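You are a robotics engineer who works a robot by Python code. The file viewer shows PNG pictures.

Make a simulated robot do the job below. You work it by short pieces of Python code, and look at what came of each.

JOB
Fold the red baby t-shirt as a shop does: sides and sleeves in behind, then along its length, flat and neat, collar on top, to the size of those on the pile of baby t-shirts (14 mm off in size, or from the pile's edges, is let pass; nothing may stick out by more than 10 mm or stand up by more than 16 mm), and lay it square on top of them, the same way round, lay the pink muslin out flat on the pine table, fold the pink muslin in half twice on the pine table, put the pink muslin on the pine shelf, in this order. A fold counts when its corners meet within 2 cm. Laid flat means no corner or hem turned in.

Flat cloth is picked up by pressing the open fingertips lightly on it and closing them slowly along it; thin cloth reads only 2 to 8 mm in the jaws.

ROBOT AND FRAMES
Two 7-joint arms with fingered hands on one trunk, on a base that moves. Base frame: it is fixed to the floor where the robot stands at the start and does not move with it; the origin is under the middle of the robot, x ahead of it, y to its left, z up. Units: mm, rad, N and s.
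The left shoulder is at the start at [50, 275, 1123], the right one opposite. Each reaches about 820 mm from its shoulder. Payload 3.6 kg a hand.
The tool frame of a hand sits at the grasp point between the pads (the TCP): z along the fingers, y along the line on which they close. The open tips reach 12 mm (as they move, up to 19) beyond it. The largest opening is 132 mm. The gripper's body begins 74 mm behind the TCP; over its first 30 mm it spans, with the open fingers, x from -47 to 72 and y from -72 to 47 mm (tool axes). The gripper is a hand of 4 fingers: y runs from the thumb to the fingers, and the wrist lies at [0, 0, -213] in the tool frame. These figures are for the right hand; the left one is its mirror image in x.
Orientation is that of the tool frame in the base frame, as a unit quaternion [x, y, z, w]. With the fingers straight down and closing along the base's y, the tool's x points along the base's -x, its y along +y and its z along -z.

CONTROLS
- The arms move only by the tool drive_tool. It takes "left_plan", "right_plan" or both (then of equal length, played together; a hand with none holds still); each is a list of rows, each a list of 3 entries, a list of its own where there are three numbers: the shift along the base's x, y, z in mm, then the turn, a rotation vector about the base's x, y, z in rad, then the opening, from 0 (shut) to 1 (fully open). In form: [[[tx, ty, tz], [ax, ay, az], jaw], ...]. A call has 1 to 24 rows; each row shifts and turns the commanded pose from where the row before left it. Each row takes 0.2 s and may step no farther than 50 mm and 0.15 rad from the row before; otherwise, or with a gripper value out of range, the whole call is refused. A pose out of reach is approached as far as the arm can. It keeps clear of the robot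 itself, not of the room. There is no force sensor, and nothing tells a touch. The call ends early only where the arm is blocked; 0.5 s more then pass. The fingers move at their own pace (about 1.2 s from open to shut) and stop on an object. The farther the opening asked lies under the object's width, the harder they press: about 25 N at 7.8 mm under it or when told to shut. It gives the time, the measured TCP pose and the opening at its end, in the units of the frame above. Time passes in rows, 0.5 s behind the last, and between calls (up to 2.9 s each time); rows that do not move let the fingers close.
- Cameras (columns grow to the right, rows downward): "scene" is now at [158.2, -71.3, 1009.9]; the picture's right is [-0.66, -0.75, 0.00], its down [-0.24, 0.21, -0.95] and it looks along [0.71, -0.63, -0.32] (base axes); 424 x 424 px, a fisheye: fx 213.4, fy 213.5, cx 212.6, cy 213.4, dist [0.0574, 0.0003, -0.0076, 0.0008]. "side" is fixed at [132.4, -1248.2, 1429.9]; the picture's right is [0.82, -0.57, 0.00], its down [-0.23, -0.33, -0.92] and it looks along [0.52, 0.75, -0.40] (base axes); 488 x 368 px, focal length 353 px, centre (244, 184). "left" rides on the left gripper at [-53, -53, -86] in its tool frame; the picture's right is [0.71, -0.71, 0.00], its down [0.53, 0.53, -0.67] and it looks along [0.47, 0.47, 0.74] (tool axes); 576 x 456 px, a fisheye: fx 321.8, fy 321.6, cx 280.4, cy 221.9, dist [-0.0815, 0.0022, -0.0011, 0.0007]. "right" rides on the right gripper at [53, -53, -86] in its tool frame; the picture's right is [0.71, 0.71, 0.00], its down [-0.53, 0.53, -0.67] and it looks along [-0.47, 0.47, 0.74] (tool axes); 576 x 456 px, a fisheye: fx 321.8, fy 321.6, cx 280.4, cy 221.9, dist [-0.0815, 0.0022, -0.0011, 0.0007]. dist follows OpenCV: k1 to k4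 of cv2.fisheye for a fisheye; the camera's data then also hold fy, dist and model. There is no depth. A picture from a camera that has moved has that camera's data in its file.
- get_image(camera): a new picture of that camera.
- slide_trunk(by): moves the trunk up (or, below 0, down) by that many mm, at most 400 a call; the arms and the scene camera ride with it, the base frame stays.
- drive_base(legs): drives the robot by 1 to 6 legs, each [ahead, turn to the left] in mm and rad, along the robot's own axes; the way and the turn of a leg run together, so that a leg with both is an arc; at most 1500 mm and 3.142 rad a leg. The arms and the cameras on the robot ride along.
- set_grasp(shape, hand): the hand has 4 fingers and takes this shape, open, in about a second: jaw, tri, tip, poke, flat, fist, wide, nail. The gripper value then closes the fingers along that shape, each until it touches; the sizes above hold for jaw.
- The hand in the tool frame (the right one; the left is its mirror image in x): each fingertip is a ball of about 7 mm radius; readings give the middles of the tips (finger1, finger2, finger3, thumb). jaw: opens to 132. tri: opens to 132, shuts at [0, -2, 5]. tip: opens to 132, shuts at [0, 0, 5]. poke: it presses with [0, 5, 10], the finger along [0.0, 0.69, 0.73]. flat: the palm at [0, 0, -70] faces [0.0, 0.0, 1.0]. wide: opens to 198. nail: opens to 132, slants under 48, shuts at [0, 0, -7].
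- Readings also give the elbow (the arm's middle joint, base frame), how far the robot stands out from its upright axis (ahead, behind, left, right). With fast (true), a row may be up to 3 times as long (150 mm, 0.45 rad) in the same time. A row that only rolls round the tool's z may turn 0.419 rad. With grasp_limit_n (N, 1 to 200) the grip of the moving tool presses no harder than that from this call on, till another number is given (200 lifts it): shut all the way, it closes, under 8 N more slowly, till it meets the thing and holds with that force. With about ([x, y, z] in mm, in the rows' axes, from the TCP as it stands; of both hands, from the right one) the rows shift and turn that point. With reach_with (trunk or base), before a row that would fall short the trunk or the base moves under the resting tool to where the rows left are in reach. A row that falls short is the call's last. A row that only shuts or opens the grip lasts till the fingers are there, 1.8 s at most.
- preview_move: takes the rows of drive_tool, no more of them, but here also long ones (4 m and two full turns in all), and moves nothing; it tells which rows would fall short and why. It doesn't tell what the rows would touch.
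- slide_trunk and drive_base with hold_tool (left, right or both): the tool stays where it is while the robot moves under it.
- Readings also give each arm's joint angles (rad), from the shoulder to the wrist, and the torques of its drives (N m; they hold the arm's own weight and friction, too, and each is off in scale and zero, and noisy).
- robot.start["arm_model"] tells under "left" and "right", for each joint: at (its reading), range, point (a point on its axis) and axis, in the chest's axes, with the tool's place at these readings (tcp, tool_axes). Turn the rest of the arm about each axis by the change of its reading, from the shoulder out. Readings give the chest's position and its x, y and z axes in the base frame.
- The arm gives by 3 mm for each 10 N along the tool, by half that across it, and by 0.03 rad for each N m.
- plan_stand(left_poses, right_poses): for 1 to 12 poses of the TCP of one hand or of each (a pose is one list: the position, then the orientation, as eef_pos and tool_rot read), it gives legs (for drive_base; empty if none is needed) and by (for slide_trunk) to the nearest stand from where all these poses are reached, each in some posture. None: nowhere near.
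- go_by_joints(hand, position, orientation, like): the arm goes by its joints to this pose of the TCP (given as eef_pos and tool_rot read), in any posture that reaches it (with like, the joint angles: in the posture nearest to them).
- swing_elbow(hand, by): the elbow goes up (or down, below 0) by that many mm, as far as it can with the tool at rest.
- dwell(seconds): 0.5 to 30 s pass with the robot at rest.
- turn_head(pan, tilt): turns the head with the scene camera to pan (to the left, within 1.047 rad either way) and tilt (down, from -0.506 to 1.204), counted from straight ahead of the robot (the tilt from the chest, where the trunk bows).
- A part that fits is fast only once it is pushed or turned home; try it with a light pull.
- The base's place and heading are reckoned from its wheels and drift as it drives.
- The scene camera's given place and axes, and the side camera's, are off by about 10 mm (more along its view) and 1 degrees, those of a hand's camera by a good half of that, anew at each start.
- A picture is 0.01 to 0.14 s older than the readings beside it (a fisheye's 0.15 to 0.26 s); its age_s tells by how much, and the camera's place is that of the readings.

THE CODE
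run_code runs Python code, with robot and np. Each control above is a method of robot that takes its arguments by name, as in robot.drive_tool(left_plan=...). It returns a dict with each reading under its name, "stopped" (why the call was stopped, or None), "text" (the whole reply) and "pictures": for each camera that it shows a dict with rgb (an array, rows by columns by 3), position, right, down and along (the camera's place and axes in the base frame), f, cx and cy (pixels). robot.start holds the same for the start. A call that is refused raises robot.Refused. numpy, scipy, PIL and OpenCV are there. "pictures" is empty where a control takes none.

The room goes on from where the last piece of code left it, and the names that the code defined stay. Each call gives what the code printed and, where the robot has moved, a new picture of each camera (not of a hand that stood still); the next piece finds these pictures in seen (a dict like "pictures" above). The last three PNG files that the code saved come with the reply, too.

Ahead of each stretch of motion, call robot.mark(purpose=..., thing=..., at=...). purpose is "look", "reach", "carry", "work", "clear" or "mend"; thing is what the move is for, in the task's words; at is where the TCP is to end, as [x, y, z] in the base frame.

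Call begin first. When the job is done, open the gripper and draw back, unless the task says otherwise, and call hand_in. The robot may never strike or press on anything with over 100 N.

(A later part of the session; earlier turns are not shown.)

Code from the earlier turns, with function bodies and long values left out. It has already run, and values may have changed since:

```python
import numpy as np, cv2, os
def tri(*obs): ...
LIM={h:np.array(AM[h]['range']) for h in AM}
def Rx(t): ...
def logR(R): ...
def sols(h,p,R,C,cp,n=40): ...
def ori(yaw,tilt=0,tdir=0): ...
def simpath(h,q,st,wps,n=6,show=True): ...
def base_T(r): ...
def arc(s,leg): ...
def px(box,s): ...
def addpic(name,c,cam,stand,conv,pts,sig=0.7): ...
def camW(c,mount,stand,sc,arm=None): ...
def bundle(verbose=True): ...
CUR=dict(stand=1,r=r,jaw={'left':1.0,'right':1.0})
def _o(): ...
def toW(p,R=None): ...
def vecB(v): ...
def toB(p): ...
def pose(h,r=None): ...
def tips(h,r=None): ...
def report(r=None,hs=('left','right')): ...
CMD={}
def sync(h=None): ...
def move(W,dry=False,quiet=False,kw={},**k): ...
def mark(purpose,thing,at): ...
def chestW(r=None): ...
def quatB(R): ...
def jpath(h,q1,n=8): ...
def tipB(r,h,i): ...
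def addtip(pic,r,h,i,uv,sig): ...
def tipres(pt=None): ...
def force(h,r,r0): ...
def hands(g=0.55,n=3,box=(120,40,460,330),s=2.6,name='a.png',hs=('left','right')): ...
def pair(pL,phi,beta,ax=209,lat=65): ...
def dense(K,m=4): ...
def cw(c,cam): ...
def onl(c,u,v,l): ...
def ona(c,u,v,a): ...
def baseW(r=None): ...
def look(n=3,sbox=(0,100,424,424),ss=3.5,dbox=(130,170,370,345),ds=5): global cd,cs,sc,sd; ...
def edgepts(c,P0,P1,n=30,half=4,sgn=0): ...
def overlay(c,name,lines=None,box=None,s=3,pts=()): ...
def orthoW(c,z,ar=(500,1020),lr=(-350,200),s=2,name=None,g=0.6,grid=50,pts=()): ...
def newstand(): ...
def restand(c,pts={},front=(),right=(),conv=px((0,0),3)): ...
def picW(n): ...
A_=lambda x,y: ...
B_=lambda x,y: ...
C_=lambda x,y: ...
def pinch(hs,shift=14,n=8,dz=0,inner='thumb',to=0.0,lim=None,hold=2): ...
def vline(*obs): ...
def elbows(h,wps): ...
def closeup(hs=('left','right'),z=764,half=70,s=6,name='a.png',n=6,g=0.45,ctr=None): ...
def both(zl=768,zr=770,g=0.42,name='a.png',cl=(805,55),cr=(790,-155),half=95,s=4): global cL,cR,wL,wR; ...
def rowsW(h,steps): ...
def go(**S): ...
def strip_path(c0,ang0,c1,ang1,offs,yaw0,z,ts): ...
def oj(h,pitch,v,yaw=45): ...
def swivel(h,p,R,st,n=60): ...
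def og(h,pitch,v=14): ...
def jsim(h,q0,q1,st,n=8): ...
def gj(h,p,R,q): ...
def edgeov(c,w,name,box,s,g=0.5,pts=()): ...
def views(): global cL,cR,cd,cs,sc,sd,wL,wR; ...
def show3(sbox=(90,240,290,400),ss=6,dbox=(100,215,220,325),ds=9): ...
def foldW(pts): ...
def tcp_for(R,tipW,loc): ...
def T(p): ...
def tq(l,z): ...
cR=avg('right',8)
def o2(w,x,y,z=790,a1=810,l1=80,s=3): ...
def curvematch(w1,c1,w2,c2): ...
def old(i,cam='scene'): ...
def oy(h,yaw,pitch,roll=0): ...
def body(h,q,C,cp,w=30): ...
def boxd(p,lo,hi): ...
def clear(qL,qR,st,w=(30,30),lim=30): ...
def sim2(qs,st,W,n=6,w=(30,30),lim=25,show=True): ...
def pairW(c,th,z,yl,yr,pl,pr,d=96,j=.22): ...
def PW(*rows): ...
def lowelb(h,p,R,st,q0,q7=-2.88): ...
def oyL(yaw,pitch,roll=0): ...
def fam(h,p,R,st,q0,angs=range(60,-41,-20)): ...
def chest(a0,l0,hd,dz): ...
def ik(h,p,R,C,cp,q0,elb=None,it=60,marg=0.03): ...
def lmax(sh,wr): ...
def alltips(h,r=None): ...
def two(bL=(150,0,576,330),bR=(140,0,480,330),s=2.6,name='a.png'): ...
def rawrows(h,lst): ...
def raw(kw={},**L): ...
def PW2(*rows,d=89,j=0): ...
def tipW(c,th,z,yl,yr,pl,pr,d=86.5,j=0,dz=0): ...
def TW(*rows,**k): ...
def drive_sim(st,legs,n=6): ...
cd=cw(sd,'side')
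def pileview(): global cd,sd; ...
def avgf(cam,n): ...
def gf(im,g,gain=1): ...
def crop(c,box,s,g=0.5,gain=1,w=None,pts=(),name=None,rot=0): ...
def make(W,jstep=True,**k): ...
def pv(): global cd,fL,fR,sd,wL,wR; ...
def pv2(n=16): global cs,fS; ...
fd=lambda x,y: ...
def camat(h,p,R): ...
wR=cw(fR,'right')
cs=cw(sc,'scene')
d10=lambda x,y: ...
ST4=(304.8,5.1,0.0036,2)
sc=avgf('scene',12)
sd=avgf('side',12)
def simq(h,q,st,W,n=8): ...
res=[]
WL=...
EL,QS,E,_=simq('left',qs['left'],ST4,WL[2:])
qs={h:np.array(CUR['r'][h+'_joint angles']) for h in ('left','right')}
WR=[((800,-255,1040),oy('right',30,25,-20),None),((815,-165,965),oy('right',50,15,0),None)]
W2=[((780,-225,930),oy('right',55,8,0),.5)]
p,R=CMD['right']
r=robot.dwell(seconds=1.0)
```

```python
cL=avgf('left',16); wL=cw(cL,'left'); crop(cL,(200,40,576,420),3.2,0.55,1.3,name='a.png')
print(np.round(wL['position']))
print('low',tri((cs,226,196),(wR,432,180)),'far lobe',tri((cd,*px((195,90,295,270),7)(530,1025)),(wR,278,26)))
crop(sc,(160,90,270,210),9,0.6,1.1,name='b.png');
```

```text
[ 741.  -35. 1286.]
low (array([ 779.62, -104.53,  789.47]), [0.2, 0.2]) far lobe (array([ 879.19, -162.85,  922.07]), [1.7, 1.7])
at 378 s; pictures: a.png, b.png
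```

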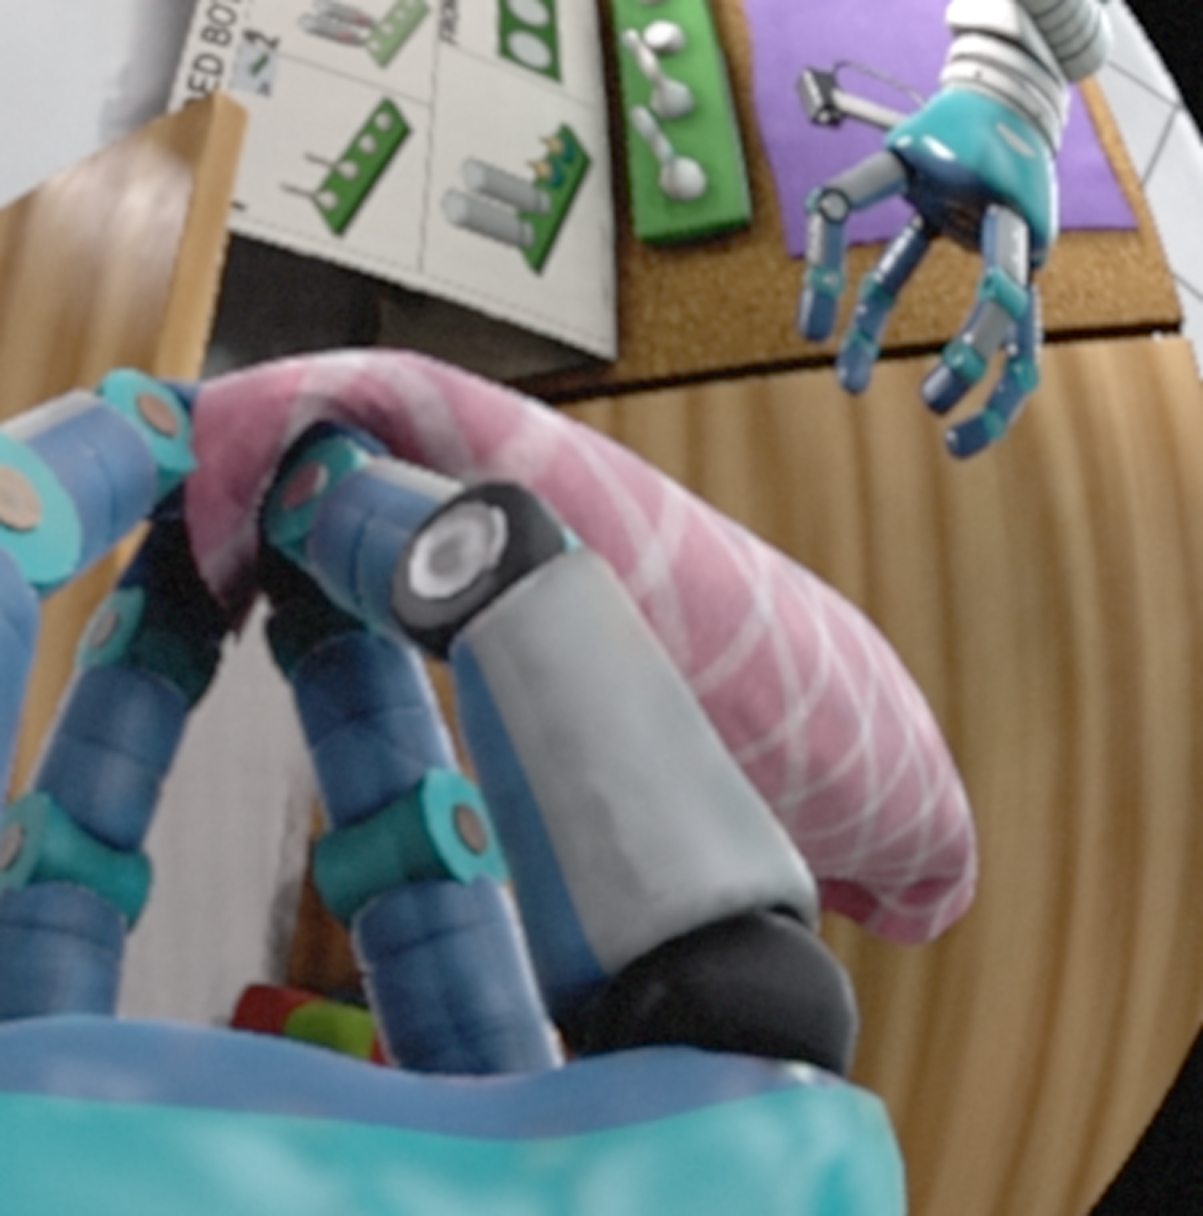

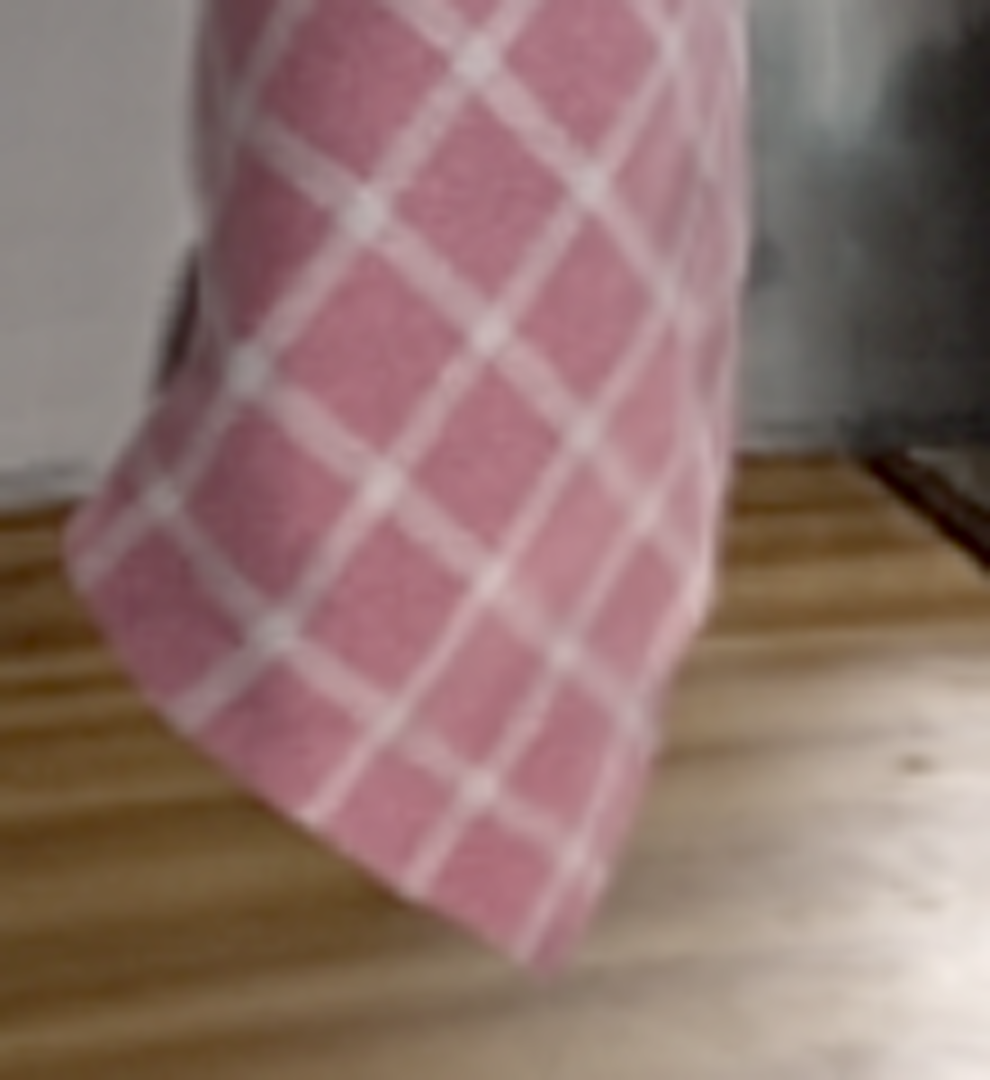

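```python
qs={h:np.array(CUR['r'][h+'_joint angles']) for h in ('left','right')}
res=[]
for dz in (0,120,200):
  st=(*ST4[:3],2+dz)
  for (a,l) in ((740,-60),(700,-90),(760,-10)):
    for pit in (45,60):
      for yaw,roll in ((-90,165),(-120,135),(-140,115)):
        z=1220 if dz==0 else 1290
        W=[(((820+a)/2,(-69+l)/2,(1206+dz+z)/2),oy('left',(yaw-60)/2,pit*.85,45+(roll-45)*.35)),((a,l,z),oy('left',yaw,pit,roll))]
        EL,QS,E,WRs=simq('left',qs['left'],st,W,n=10); m=np.minimum(QS-LIM['left'][:,0],LIM['left'][:,1]-QS).min()
        if E<3: res.append((int(EL[:,1].max()),dz,a,l,pit,yaw,roll,round(m,2),EL[-1].round(),WRs[-1].round(),QS[-1].round(2)))
res.sort(key=lambda x:(x[1],x[0]))
for x in res: print(x)
```

```text
4(0.03), array([ 602.,  160., 1269.]), array([ 782.,  -21., 1406.]), array([ 2.13,  0.15, -0.94,  0.5 ,  2.19, -1.98, -0.94]))
(344, 0, 740, -60, 60, -120, 135, np.float64(0.08), array([ 632.,  207., 1240.]), array([ 794.,   33., 1406.]), array([ 1.96,  0.25, -0.64,  0.75,  1.86, -1.93, -0.9 ]))
(344, 0, 700, -90, 45, -90, 165, np.float64(0.56), array([ 656.,  284., 1192.]), array([ 700.,   62., 1372.]), array([ 1.73,  0.44, -0.63,  1.48,  1.76, -1.45, -0.58]))
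(344, 0, 700, -90, 45, -120, 135, np.float64(0.27), array([ 652.,  230., 1190.]), array([ 776.,   42., 1372.]), array([ 1.77,  0.26, -0.52,  1.06,  1.95, -1.73, -0.69]))
(344, 0, 700, -90, 45, -140, 115, np.float64(0.03), array([ 625.,  174., 1232.]), array([ 816.,    8., 1372.]), array([ 1.97,  0.13, -0.63,  0.55,  2.1 , -1.98, -0.85]))
(345, 0, 740, -60, 45, -90, 165, np.float64(0.51), array([ 657.,  298., 1186.]), array([ 740.,   92., 1372.]), array([ 1.7 ,  0.47, -0.6 ,  1.38,  1.78, -1.5 , -0.72]))
(345, 0, 740, -60, 45, -120, 135, np.float64(0.19), array([ 651.,  235., 1199.]), array([ 816.,   72., 1372.]), array([ 1.8 ,  0.28, -0.52,  0.88,  1.94, -1.82, -0.84]))
(345, 0, 760, -10, 60, -90, 165, np.float64(0.23), array([ 648.,  290., 1221.]), array([ 760.,   97., 1406.]), array([ 1.82,  0.48, -0.65,  1.19,  1.79, -1.77, -0.83]))
(345, 0, 760, -10, 60, -120, 135, np.float64(0.03), array([ 640.,  241., 1236.]), array([ 814.,   83., 1406.]), array([ 1.91,  0.35, -0.65,  0.79,  1.88, -1.98, -0.95]))
(349, 0, 760, -10, 45, -120, 135, np.float64(0.12), array([ 654.,  264., 1197.]), array([ 836.,  122., 1372.]), array([ 1.76,  0.37, -0.5 ,  0.87,  1.96, -1.89, -0.9 ]))
(350, 0, 760, -10, 45, -90, 165, np.float64(0.44), array([ 655.,  329., 1177.]), array([ 760.,  142., 1372.]), array([ 1.65,  0.55, -0.55,  1.38,  1.82, -1.57, -0.8 ]))
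(343, 120, 700, -90, 60, -90, 165, np.float64(0.4), array([ 653.,  257., 1320.]), array([ 700.,   17., 1476.]), array([ 1.79,  0.37, -0.74,  1.41,  1.74, -1.61, -0.59]))
(343, 120, 700, -90, 60, -120, 135, np.float64(0.21), array([ 649.,  220., 1315.]), array([ 754.,    3., 1476.]), array([ 1.81,  0.24, -0.67,  1.1 ,  1.86, -1.79, -0.69]))
(343, 120, 700, -90, 60, -140, 115, np.float64(0.05), array([ 635.,  181., 1331.]), array([ 782.,  -21., 1476.]), array([ 1.89,  0.14, -0.67,  0.8 ,  1.9 , -1.96, -0.78]))
(344, 120, 740, -60, 60, -90, 165, np.float64(0.36), array([ 655.,  273., 1315.]), array([ 740.,   47., 1476.]), array([ 1.76,  0.41, -0.72,  1.32,  1.74, -1.64, -0.72]))
(344, 120, 740, -60, 60, -120, 135, np.float64(0.16), array([ 650.,  230., 1319.]), array([ 794.,   33., 1476.]), array([ 1.81,  0.28, -0.67,  0.97,  1.85, -1.85, -0.84]))
(344, 120, 740, -60, 60, -140, 115, np.float64(0.03), array([ 629.,  185., 1351.]), array([ 822.,    9., 1476.]), array([ 1.96,  0.18, -0.84,  0.59,  2.01, -1.98, -1.  ]))
(345, 120, 700, -90, 45, -90, 165, np.float64(0.64), array([ 661.,  300., 1281.]), array([ 700.,   62., 1442.]), array([ 1.64,  0.46, -0.7 ,  1.61,  1.72, -1.36, -0.56]))
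(345, 120, 700, -90, 45, -120, 135, np.float64(0.34), array([ 660.,  245., 1271.]), array([ 776.,   42., 1442.]), array([ 1.65,  0.27, -0.57,  1.2 ,  1.92, -1.66, -0.68]))
(345, 120, 700, -90, 45, -140, 115, np.float64(0.09), array([ 646.,  193., 1299.]), array([ 816.,    8., 1442.]), array([ 1.78,  0.14, -0.56,  0.8 ,  1.99, -1.92, -0.77]))
(346, 120, 740, -60, 45, -90, 165, np.float64(0.59), array([ 660.,  314., 1274.]), array([ 740.,   92., 1442.]), array([ 1.6 ,  0.49, -0.66,  1.51,  1.75, -1.42, -0.7 ]))
(346, 120, 740, -60, 45, -140, 115, np.float64(0.03), array([ 638.,  191., 1329.]), array([ 856.,   38., 1442.]), array([ 1.88,  0.17, -0.75,  0.52,  2.12, -1.98, -1.  ]))
(346, 120, 760, -10, 60, -90, 165, np.float64(0.31), array([ 656.,  308., 1307.]), array([ 760.,   97., 1476.]), array([ 1.7 ,  0.51, -0.69,  1.34,  1.77, -1.69, -0.8 ]))
(346, 120, 760, -10, 60, -120, 135, np.float64(0.1), array([ 655.,  263., 1314.]), array([ 814.,   83., 1476.]), array([ 1.76,  0.37, -0.65,  1.  ,  1.86, -1.91, -0.89]))
(346, 120, 760, -10, 60, -140, 115, np.float64(0.03), array([ 638.,  226., 1357.]), array([ 842.,   59., 1476.]), array([ 1.95,  0.32, -0.99,  0.66,  2.15, -1.98, -1.06]))
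(347, 120, 740, -60, 45, -120, 135, np.float64(0.26), array([ 660.,  253., 1278.]), array([ 816.,   72., 1442.]), array([ 1.66,  0.3 , -0.56,  1.05,  1.93, -1.74, -0.82]))
(350, 120, 760, -10, 45, -140, 115, np.float64(0.03), array([ 643.,  227., 1342.]), array([ 876.,   88., 1442.]), array([ 1.9 ,  0.32, -1.05,  0.54,  2.4 , -1.98, -1.11]))
(351, 120, 760, -10, 45, -120, 135, np.float64(0.19), array([ 662.,  282., 1275.]), array([ 836.,  122., 1442.]), array([ 1.62,  0.39, -0.53,  1.04,  1.94, -1.82, -0.88]))
(353, 120, 760, -10, 45, -90, 165, np.float64(0.52), array([ 656.,  346., 1264.]), array([ 760.,  142., 1442.]), array([ 1.54,  0.58, -0.6 ,  1.51,  1.79, -1.49, -0.79]))
(343, 200, 700, -90, 60, -90, 165, np.float64(0.53), array([ 662.,  277., 1354.]), array([ 700.,   17., 1476.]), array([ 1.64,  0.39, -0.84,  1.58,  1.66, -1.48, -0.55]))
(344, 200, 740, -60, 60, -90, 165, np.float64(0.49), array([ 662.,  295., 1348.]), array([ 740.,   47., 1476.]), array([ 1.61,  0.44, -0.82,  1.49,  1.68, -1.51, -0.69]))
(344, 200, 700, -90, 60, -120, 135, np.float64(0.33), array([ 661.,  242., 1342.]), array([ 754.,    3., 1476.]), array([ 1.63,  0.27, -0.76,  1.3 ,  1.8 , -1.67, -0.67]))
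(344, 200, 700, -90, 60, -140, 115, np.float64(0.17), array([ 653.,  207., 1352.]), array([ 782.,  -21., 1476.]), array([ 1.7 ,  0.17, -0.74,  1.05,  1.86, -1.84, -0.74]))
(345, 200, 740, -60, 60, -120, 135, np.float64(0.28), array([ 662.,  254., 1344.]), array([ 794.,   33., 1476.]), array([ 1.63,  0.31, -0.74,  1.18,  1.8 , -1.73, -0.81]))
(345, 200, 740, -60, 60, -140, 115, np.float64(0.11), array([ 654.,  214., 1359.]), array([ 822.,    9., 1476.]), array([ 1.71,  0.2 , -0.75,  0.9 ,  1.84, -1.9 , -0.89]))
(346, 200, 700, -90, 45, -140, 115, np.float64(0.2), array([ 657.,  216., 1319.]), array([ 816.,    8., 1442.]), array([ 1.58,  0.16, -0.65,  1.  ,  1.95, -1.81, -0.78]))
(347, 200, 700, -90, 45, -90, 165, np.float64(0.77), array([ 661.,  321., 1318.]), array([ 700.,   62., 1442.]), array([ 1.5 ,  0.49, -0.82,  1.74,  1.64, -1.22, -0.56]))
(347, 200, 700, -90, 45, -120, 135, np.float64(0.45), array([ 663.,  266., 1298.]), array([ 776.,   42., 1442.]), array([ 1.48,  0.29, -0.67,  1.35,  1.87, -1.56, -0.72]))
(348, 200, 740, -60, 45, -140, 115, np.float64(0.11), array([ 657.,  218., 1334.]), array([ 856.,   38., 1442.]), array([ 1.63,  0.18, -0.64,  0.81,  1.94, -1.9 , -0.93]))
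(348, 200, 760, -10, 60, -90, 165, np.float64(0.44), array([ 659.,  332., 1339.]), array([ 760.,   97., 1476.]), array([ 1.55,  0.54, -0.77,  1.52,  1.71, -1.56, -0.78]))
(348, 200, 760, -10, 60, -120, 135, np.float64(0.22), array([ 663.,  288., 1338.]), array([ 814.,   83., 1476.]), array([ 1.58,  0.4 , -0.71,  1.2 ,  1.82, -1.78, -0.87]))
(348, 200, 760, -10, 60, -140, 115, np.float64(0.06), array([ 660.,  249., 1354.]), array([ 842.,   59., 1476.]), array([ 1.66,  0.3 , -0.73,  0.94,  1.85, -1.95, -0.94]))
(349, 200, 740, -60, 45, -120, 135, np.float64(0.37), array([ 663.,  275., 1303.]), array([ 816.,   72., 1442.]), array([ 1.49,  0.32, -0.64,  1.22,  1.88, -1.64, -0.85]))
(350, 200, 740, -60, 45, -90, 165, np.float64(0.72), array([ 659.,  336., 1308.]), array([ 740.,   92., 1442.]), array([ 1.45,  0.52, -0.76,  1.65,  1.68, -1.28, -0.71]))
(352, 200, 760, -10, 45, -140, 115, np.float64(0.04), array([ 662.,  248., 1331.]), array([ 876.,   88., 1442.]), array([ 1.59,  0.26, -0.62,  0.82,  1.94, -1.97, -0.98]))
(354, 200, 760, -10, 45, -120, 135, np.float64(0.29), array([ 662.,  304., 1299.]), array([ 836.,  122., 1442.]), array([ 1.45,  0.41, -0.6 ,  1.21,  1.9 , -1.71, -0.91]))
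(368, 200, 760, -10, 45, -90, 165, np.float64(0.65), array([ 651.,  368., 1297.]), array([ 760.,  142., 1442.]), array([ 1.38,  0.61, -0.69,  1.65,  1.73, -1.35, -0.82]))
at 378 s; pictures: none, as the robot has not moved
```

```python
WL=[((795,-60,1230),oy('left',-72,48,75),None),((770,-50,1255),oy('left',-90,55,165),None)]
sim2(qs,ST4,{'left':WL},n=12,w=(8,66),lim=50)
mark('work','pink muslin',WL[-1][0])
move({'left':WL},step=30,rstep=.14)
r=robot.dwell(seconds=1.5); CUR['r']=r
views(); crop(sc,(140,0,340,190),5.6,0.6,1.1,name='b.png'); crop(sd,(185,70,285,260),6.5,0.6,1.1,name='c.png'); crop(cR,(60,0,500,400),2.8,0.55,1.3,name='a.png');
```

```text
l [ 795.  -60. 1230.] err 0 elb [ 649.  287. 1219.] wr [ 751.   77. 1390.] [ 1.82  0.48 -0.72  1.24  1.67 -1.46  1.04]
      {}
l [ 770.  -50. 1255.] err 0 elb [ 639.  250. 1243.] wr [ 770.   73. 1431.] [ 1.92  0.38 -0.63  0.96  1.77 -1.73 -0.9 ]
      {}
t 382.4 stopped None
left tcp [ 769.1  -49.2 1255.7] z [-0.   -0.57 -0.82] y [-0.5  -0.71  0.5 ] w 0.0 elb [ 646.  255. 1242.] q [ 1.9   0.39 -0.61  1.03  1.75 -1.74 -0.86]
    tips [[0.3, 7.8, 7.7], [0.2, -4.3, 8.0]] tq [13.51  3.94  3.58 -0.59  0.14  0.27 -0.02]
at 384 s; pictures: scene, left, side, b.png, c.png, a.png
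```

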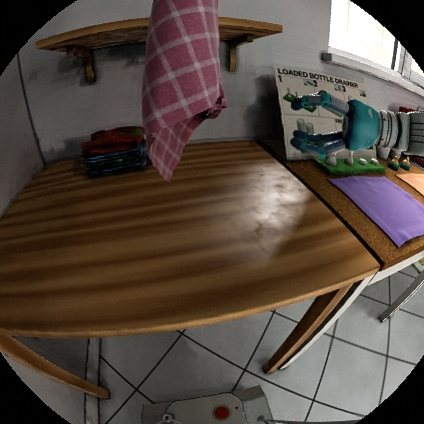

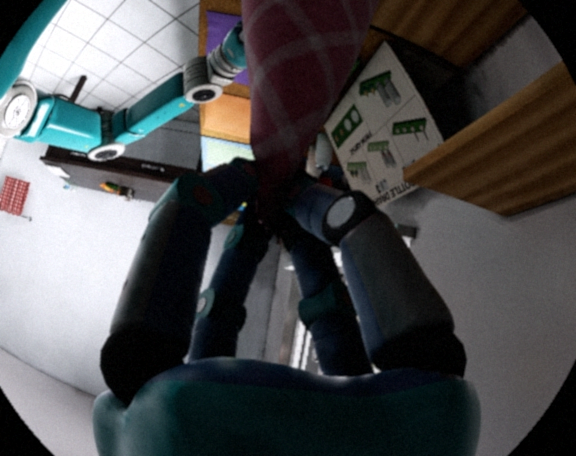

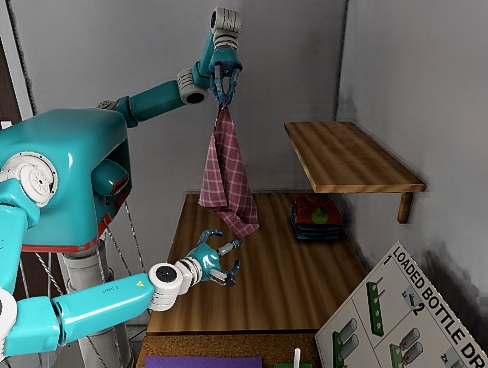

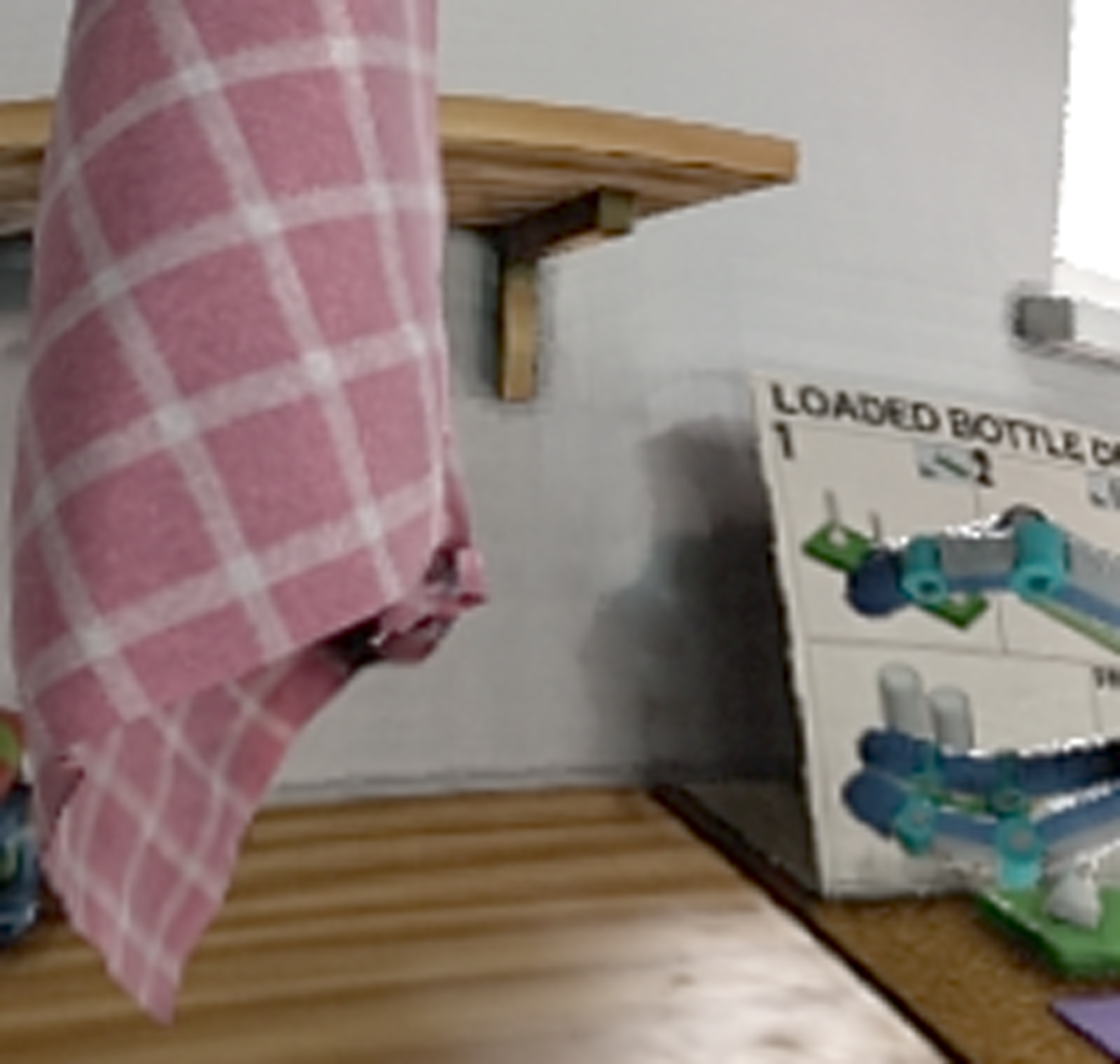

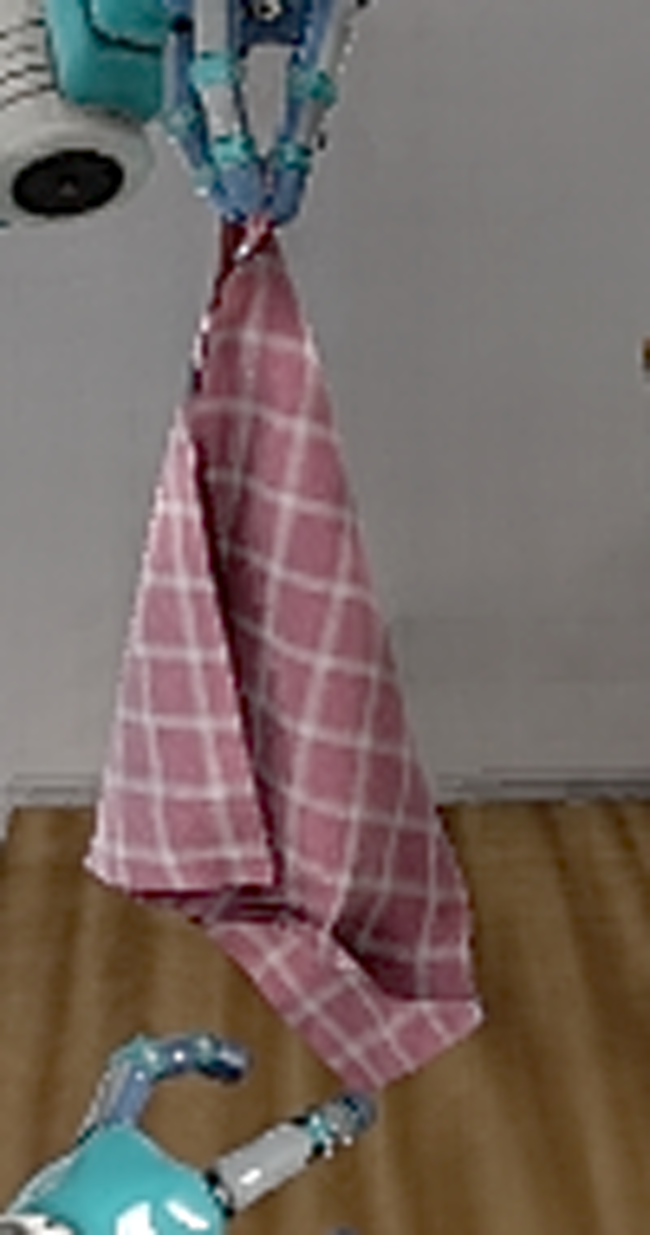

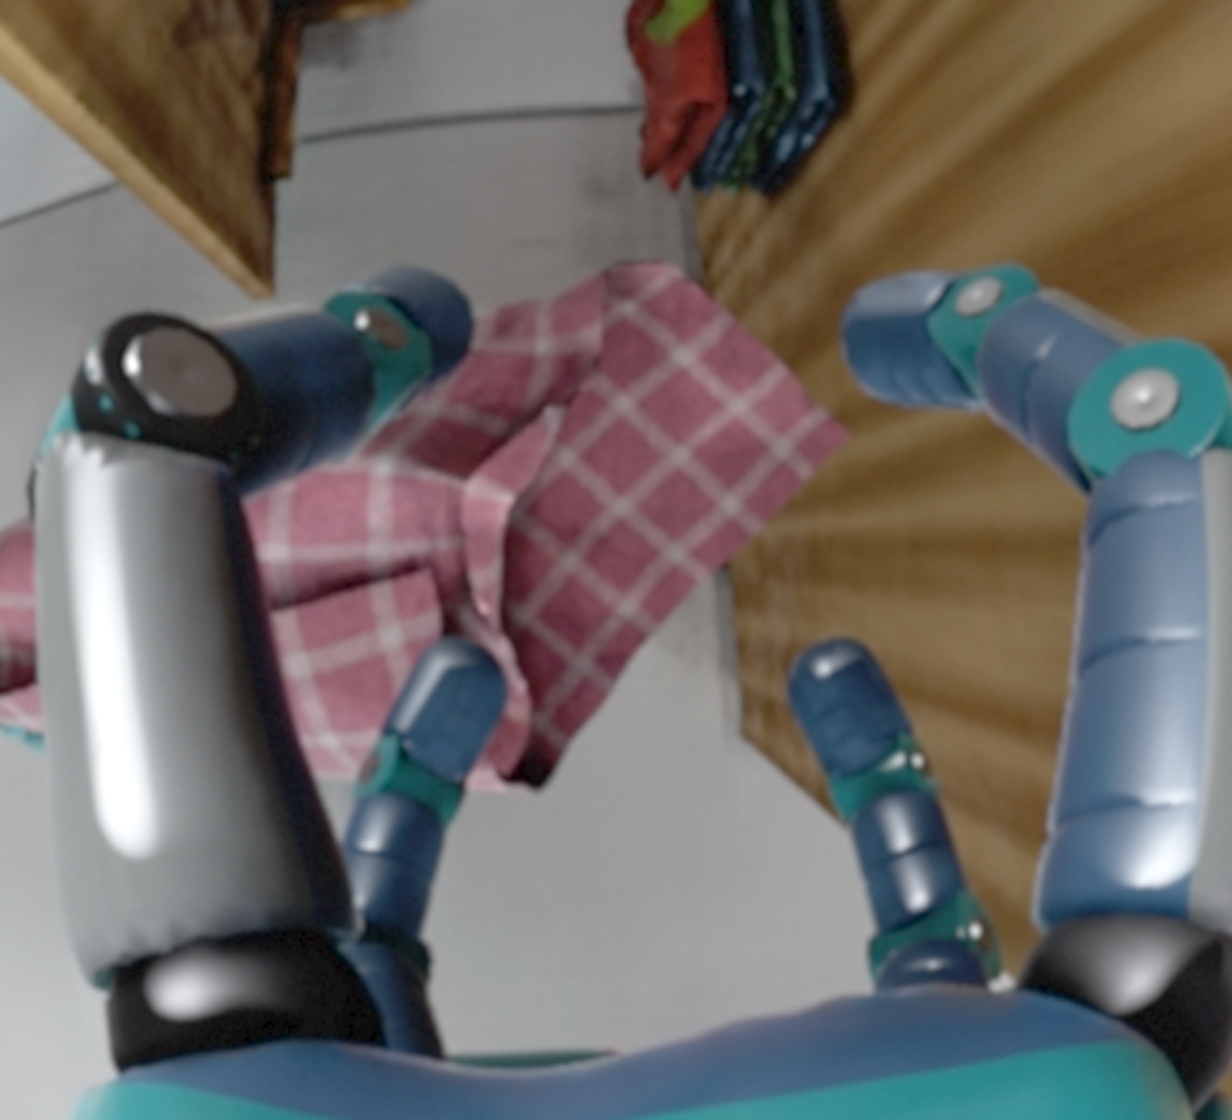

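```python
cR=avgf('right',12); sc=avgf('scene',12); sd=avgf('side',12)
R28=px((60,0,500,400),2.8); D65=px((185,70,285,260),6.5); S56=px((140,0,340,190),5.6)
print('K',tri((wR,*R28(430,570)),(cd,*D65(275,882))),tri((wR,*R28(430,570)),(cs,*S56(440,548))))
print('Kcross',tri((wR,*R28(392,635)),(cd,*D65(222,862))))
print('low',tri((wR,*R28(852,436)),(cs,*S56(165,1022))))
print('farlobe',tri((wR,*R28(660,263)),(cd,*D65(482,1015))))
print('inner1',tri((wR,*R28(468,485)),(cs,*S56(478,552))),tri((wR,*R28(510,500)),(cs,*S56(485,600))))
crop(cR,(170,120,290,300),6.5,0.55,1.3,name='a.png'); crop(sc,(185,70,245,135),17,0.6,1.1,name='b.png'); crop(sd,(195,180,265,240),16,0.6,1.1,name='c.png');
```

```text
K (array([768.23, -80.52, 971.48]), [3.8, 3.8]) (array([771.8 , -84.95, 966.54]), [4.5, 4.5])
Kcross (array([748.7 , -83.89, 983.46]), [6.2, 6.2])
low (array([808.95,  -5.79, 813.53]), [0.5, 0.5])
farlobe (array([856.64, -73.82, 899.34]), [3.7, 3.7])
inner1 (array([ 794.18, -100.49,  957.98]), [0.2, 0.2]) (array([ 789.12, -101.43,  946.39]), [0.7, 0.7])
at 384 s; pictures: a.png, b.png, c.png
```

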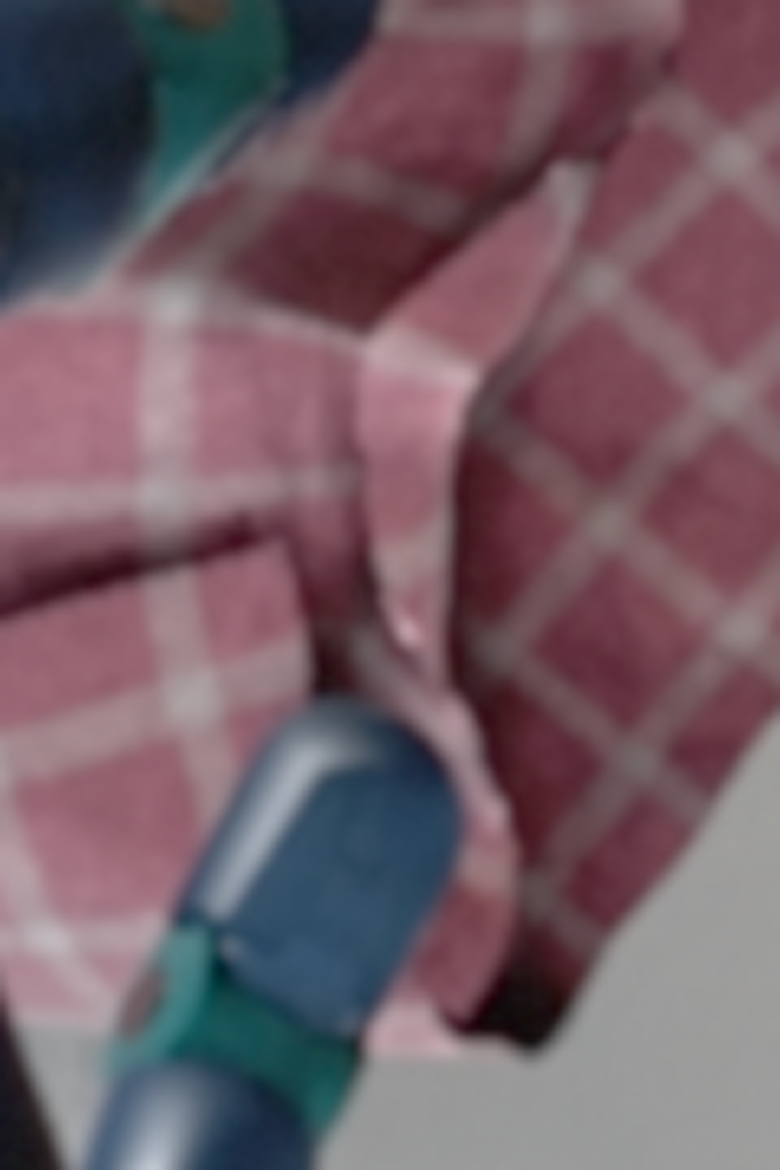

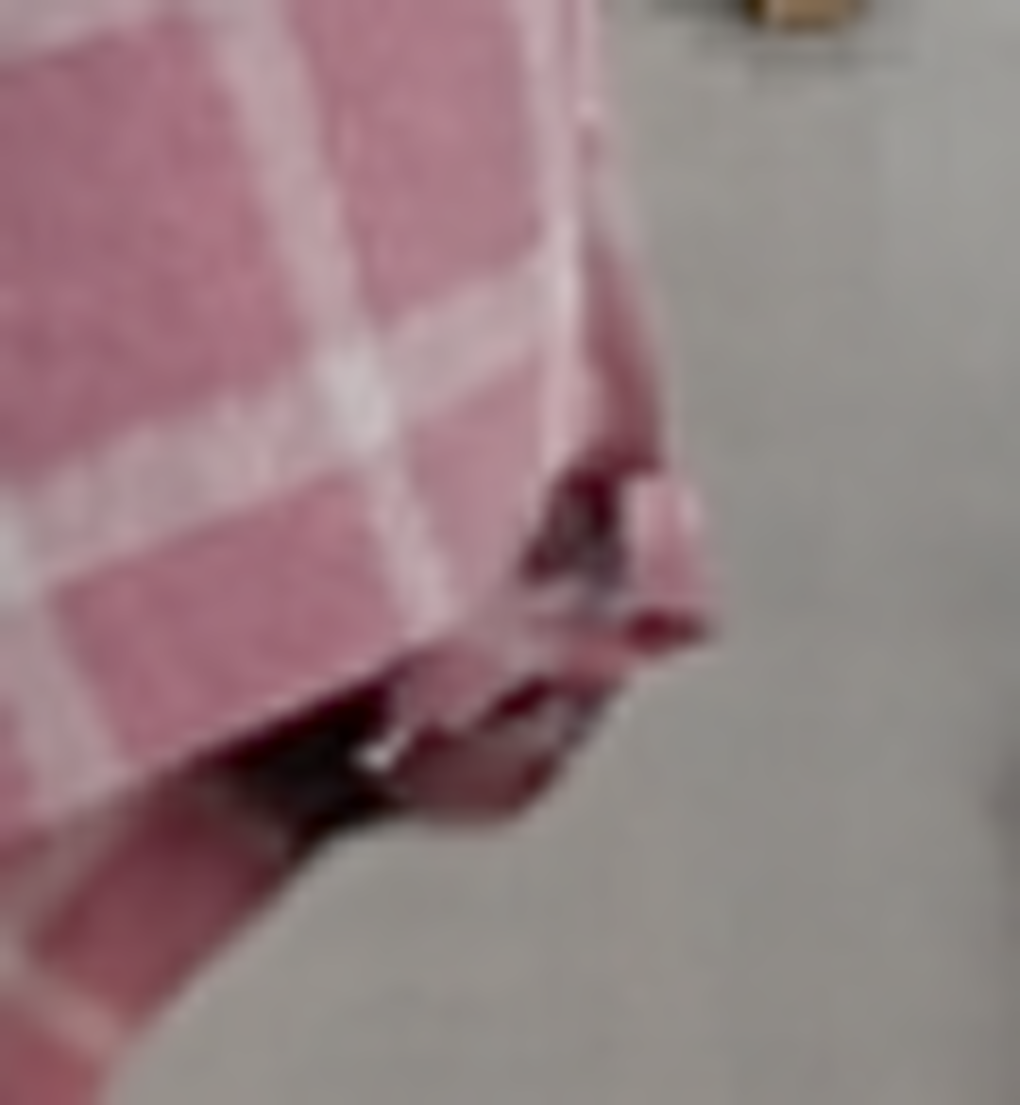

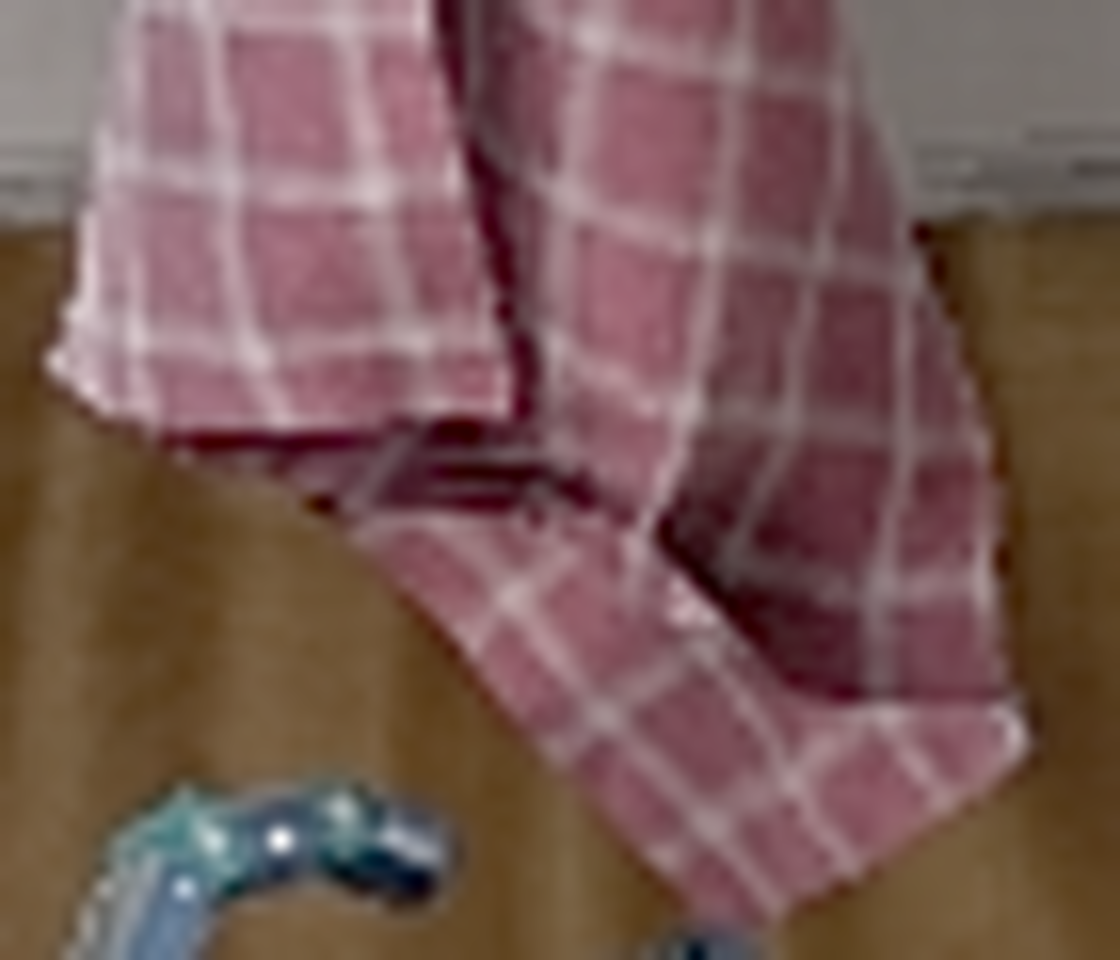

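```python
qs={h:np.array(CUR['r'][h+'_joint angles']) for h in ('left','right')}
WL=[((765,-45,1292),oy('left',-70,50,125),None)]
for roll in (0,-90):
    WR=[((765,-150,955),oy('right',60,-30,roll),.3),((780,-100,990),oy('right',62,-48,roll),.2),((790,-78,1020),oy('right',62,-50,roll),.2)]
    sim2(qs,ST4,{'left':WL*3,'right':WR},n=12,w=(8,30),lim=50); print()
```

```text
l [ 765.  -45. 1292.] err 0 elb [ 634.  278. 1258.] wr [ 718.   85. 1457.] [ 1.94  0.48 -0.64  1.18  1.68 -1.62  0.23]
r [ 765. -150.  955.] err 0 elb [ 417. -449.  852.] wr [ 672. -311.  848.] [ 0.21  0.64 -0.45  1.79 -0.09  0.65 -1.47]
      {'Rfore-table': 42, 'Rhand-table': 43}
l [ 765.  -45. 1292.] err 0 elb [ 634.  278. 1258.] wr [ 718.   85. 1457.] [ 1.94  0.48 -0.64  1.18  1.68 -1.62  0.23]
r [ 780. -100.  990.] err 0 elb [ 455. -360.  823.] wr [ 712. -227.  830.] [ 0.33  0.34 -0.44  1.58 -0.06  0.86 -1.59]
      {'Rfore-table': 22, 'Rhand-table': 26}
l [ 765.  -45. 1292.] err 0 elb [ 634.  278. 1258.] wr [ 718.   85. 1457.] [ 1.94  0.48 -0.64  1.18  1.68 -1.62  0.23]
r [ 790.  -78. 1020.] err 0 elb [ 474. -341.  826.] wr [ 725. -200.  855.] [ 0.39  0.28 -0.44  1.58 -0.05  0.81 -1.6 ]
      {'Rfore-table': 23, 'Rhand-table': 30}

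l [ 765.  -45. 1292.] err 0 elb [ 634.  278. 1258.] wr [ 718.   85. 1457.] [ 1.94  0.48 -0.64  1.18  1.68 -1.62  0.23]
r [ 765. -150.  955.] err 0 elb [ 391. -370.  807.] wr [ 672. -311.  847.] [ 0.12  0.32 -0.14  1.78 -0.72  0.8  -2.55]
      {'Rfore-table': 29, 'Rhand-table': 43}
l [ 765.  -45. 1292.] err 0 elb [ 634.  278. 1258.] wr [ 718.   85. 1457.] [ 1.94  0.48 -0.64  1.18  1.68 -1.62  0.23]
r [ 780. -100.  990.] err 0 elb [ 429. -280.  802.] wr [ 712. -227.  830.] [ 0.25  0.04 -0.11  1.57 -0.61  0.98 -2.76]
      {'Rfore-table': 13, 'Rhand-table': 26}
l [ 765.  -45. 1292.] err 0 elb [ 634.  278. 1258.] wr [ 718.   85. 1457.] [ 1.94  0.48 -0.64  1.18  1.68 -1.62  0.23]
r [ 790.  -78. 1020.] err 0 elb [ 447. -263.  808.] wr [ 725. -200.  855.] [ 0.31 -0.01 -0.13  1.57 -0.62  0.92 -2.77]
      {'Rfore-table': 15, 'Rhand-table': 30}
at 384 s; pictures: none, as the robot has not moved
```

```python
WR=[((772,-185,945),oy('right',58,-15,45),.3),((772,-128,970),oy('right',60,-38,90),None)]
q2=sim2(qs,ST4,{'left':[((767,-47,1280),oy('left',-78,52,142),None)]+WL,'right':WR},n=12,w=(8,40),lim=50)
sim2(q2,ST4,{'right':[((785,-92,1005),oy('right',62,-50,90),.2),((790,-78,1020),oy('right',62,-50,90),.2)]},n=12,w=(8,40),lim=50)
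mark('reach','pink muslin',(790,-78,1020))
move({'left':[((767,-47,1280),oy('left',-78,52,142),None)]+WL,'right':WR},step=30,rstep=.14)
r=robot.dwell(seconds=1.5); CUR['r']=r
views(); crop(sc,(140,0,340,190),5.6,0.6,1.1,name='b.png'); crop(sd,(185,130,285,260),8,0.6,1.1,name='c.png'); crop(cR,(60,0,500,400),2.8,0.55,1.3,name='a.png');
```

```text
l [ 767.  -47. 1280.] err 0 elb [ 636.  267. 1252.] wr [ 739.   82. 1449.] [ 1.93  0.44 -0.62  1.09  1.72 -1.66 -0.24]
r [ 772. -185.  945.] err 0 elb [ 429. -527.  936.] wr [ 662. -361.  890.] [ 0.3   1.01 -0.63  1.9   0.26  0.48 -0.85]
      {}
l [ 765.  -45. 1292.] err 0 elb [ 634.  278. 1258.] wr [ 718.   85. 1457.] [ 1.94  0.48 -0.64  1.18  1.68 -1.62  0.23]
r [ 772. -128.  970.] err 0 elb [ 472. -462.  887.] wr [ 687. -275.  838.] [ 0.42  0.74 -0.79  1.72  0.51  0.8  -0.42]
      {'Rfore-table': 32, 'Rhand-table': 33}
r [ 785.  -92. 1005.] err 0 elb [ 506. -407.  870.] wr [ 720. -214.  841.] [ 0.52  0.55 -0.78  1.58  0.51  0.93 -0.43]
      {'Rfore-table': 32, 'Rhand-table': 33}
r [ 790.  -78. 1020.] err 0 elb [ 515. -398.  872.] wr [ 725. -200.  856.] [ 0.55  0.53 -0.78  1.59  0.52  0.88 -0.45]
      {'Rfore-table': 38, 'Rhand-table': 39}
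t 387.2 stopped None
left tcp [ 764.2  -44.3 1293.2] z [ 0.22 -0.61 -0.77] y [ 0.42 -0.65  0.63] w 0.0 elb [ 639.  284. 1262.] q [ 1.94  0.51 -0.66  1.24  1.69 -1.6   0.26]
    tips [[0.3, 7.8, 7.7], [-0.2, -4.8, 7.4]] tq [11.86  4.3   3.82 -0.94 -0.06  0.46  0.05]
right tcp [ 770.5 -127.7  968.8] z [0.4  0.68 0.61] y [-0.83 -0.02  0.56] w 39.3 elb [ 472. -462.  892.] q [ 0.42  0.73 -0.79  1.72  0.52  0.8  -0.44]
    tips [[-0.6, 27.2, 5.7], [-0.2, -27.2, 4.3]] tq [ 8.    4.52  5.73  3.28  0.28  0.71 -0.04]
at 389 s; pictures: scene, right, left, side, b.png, c.png, a.png
```

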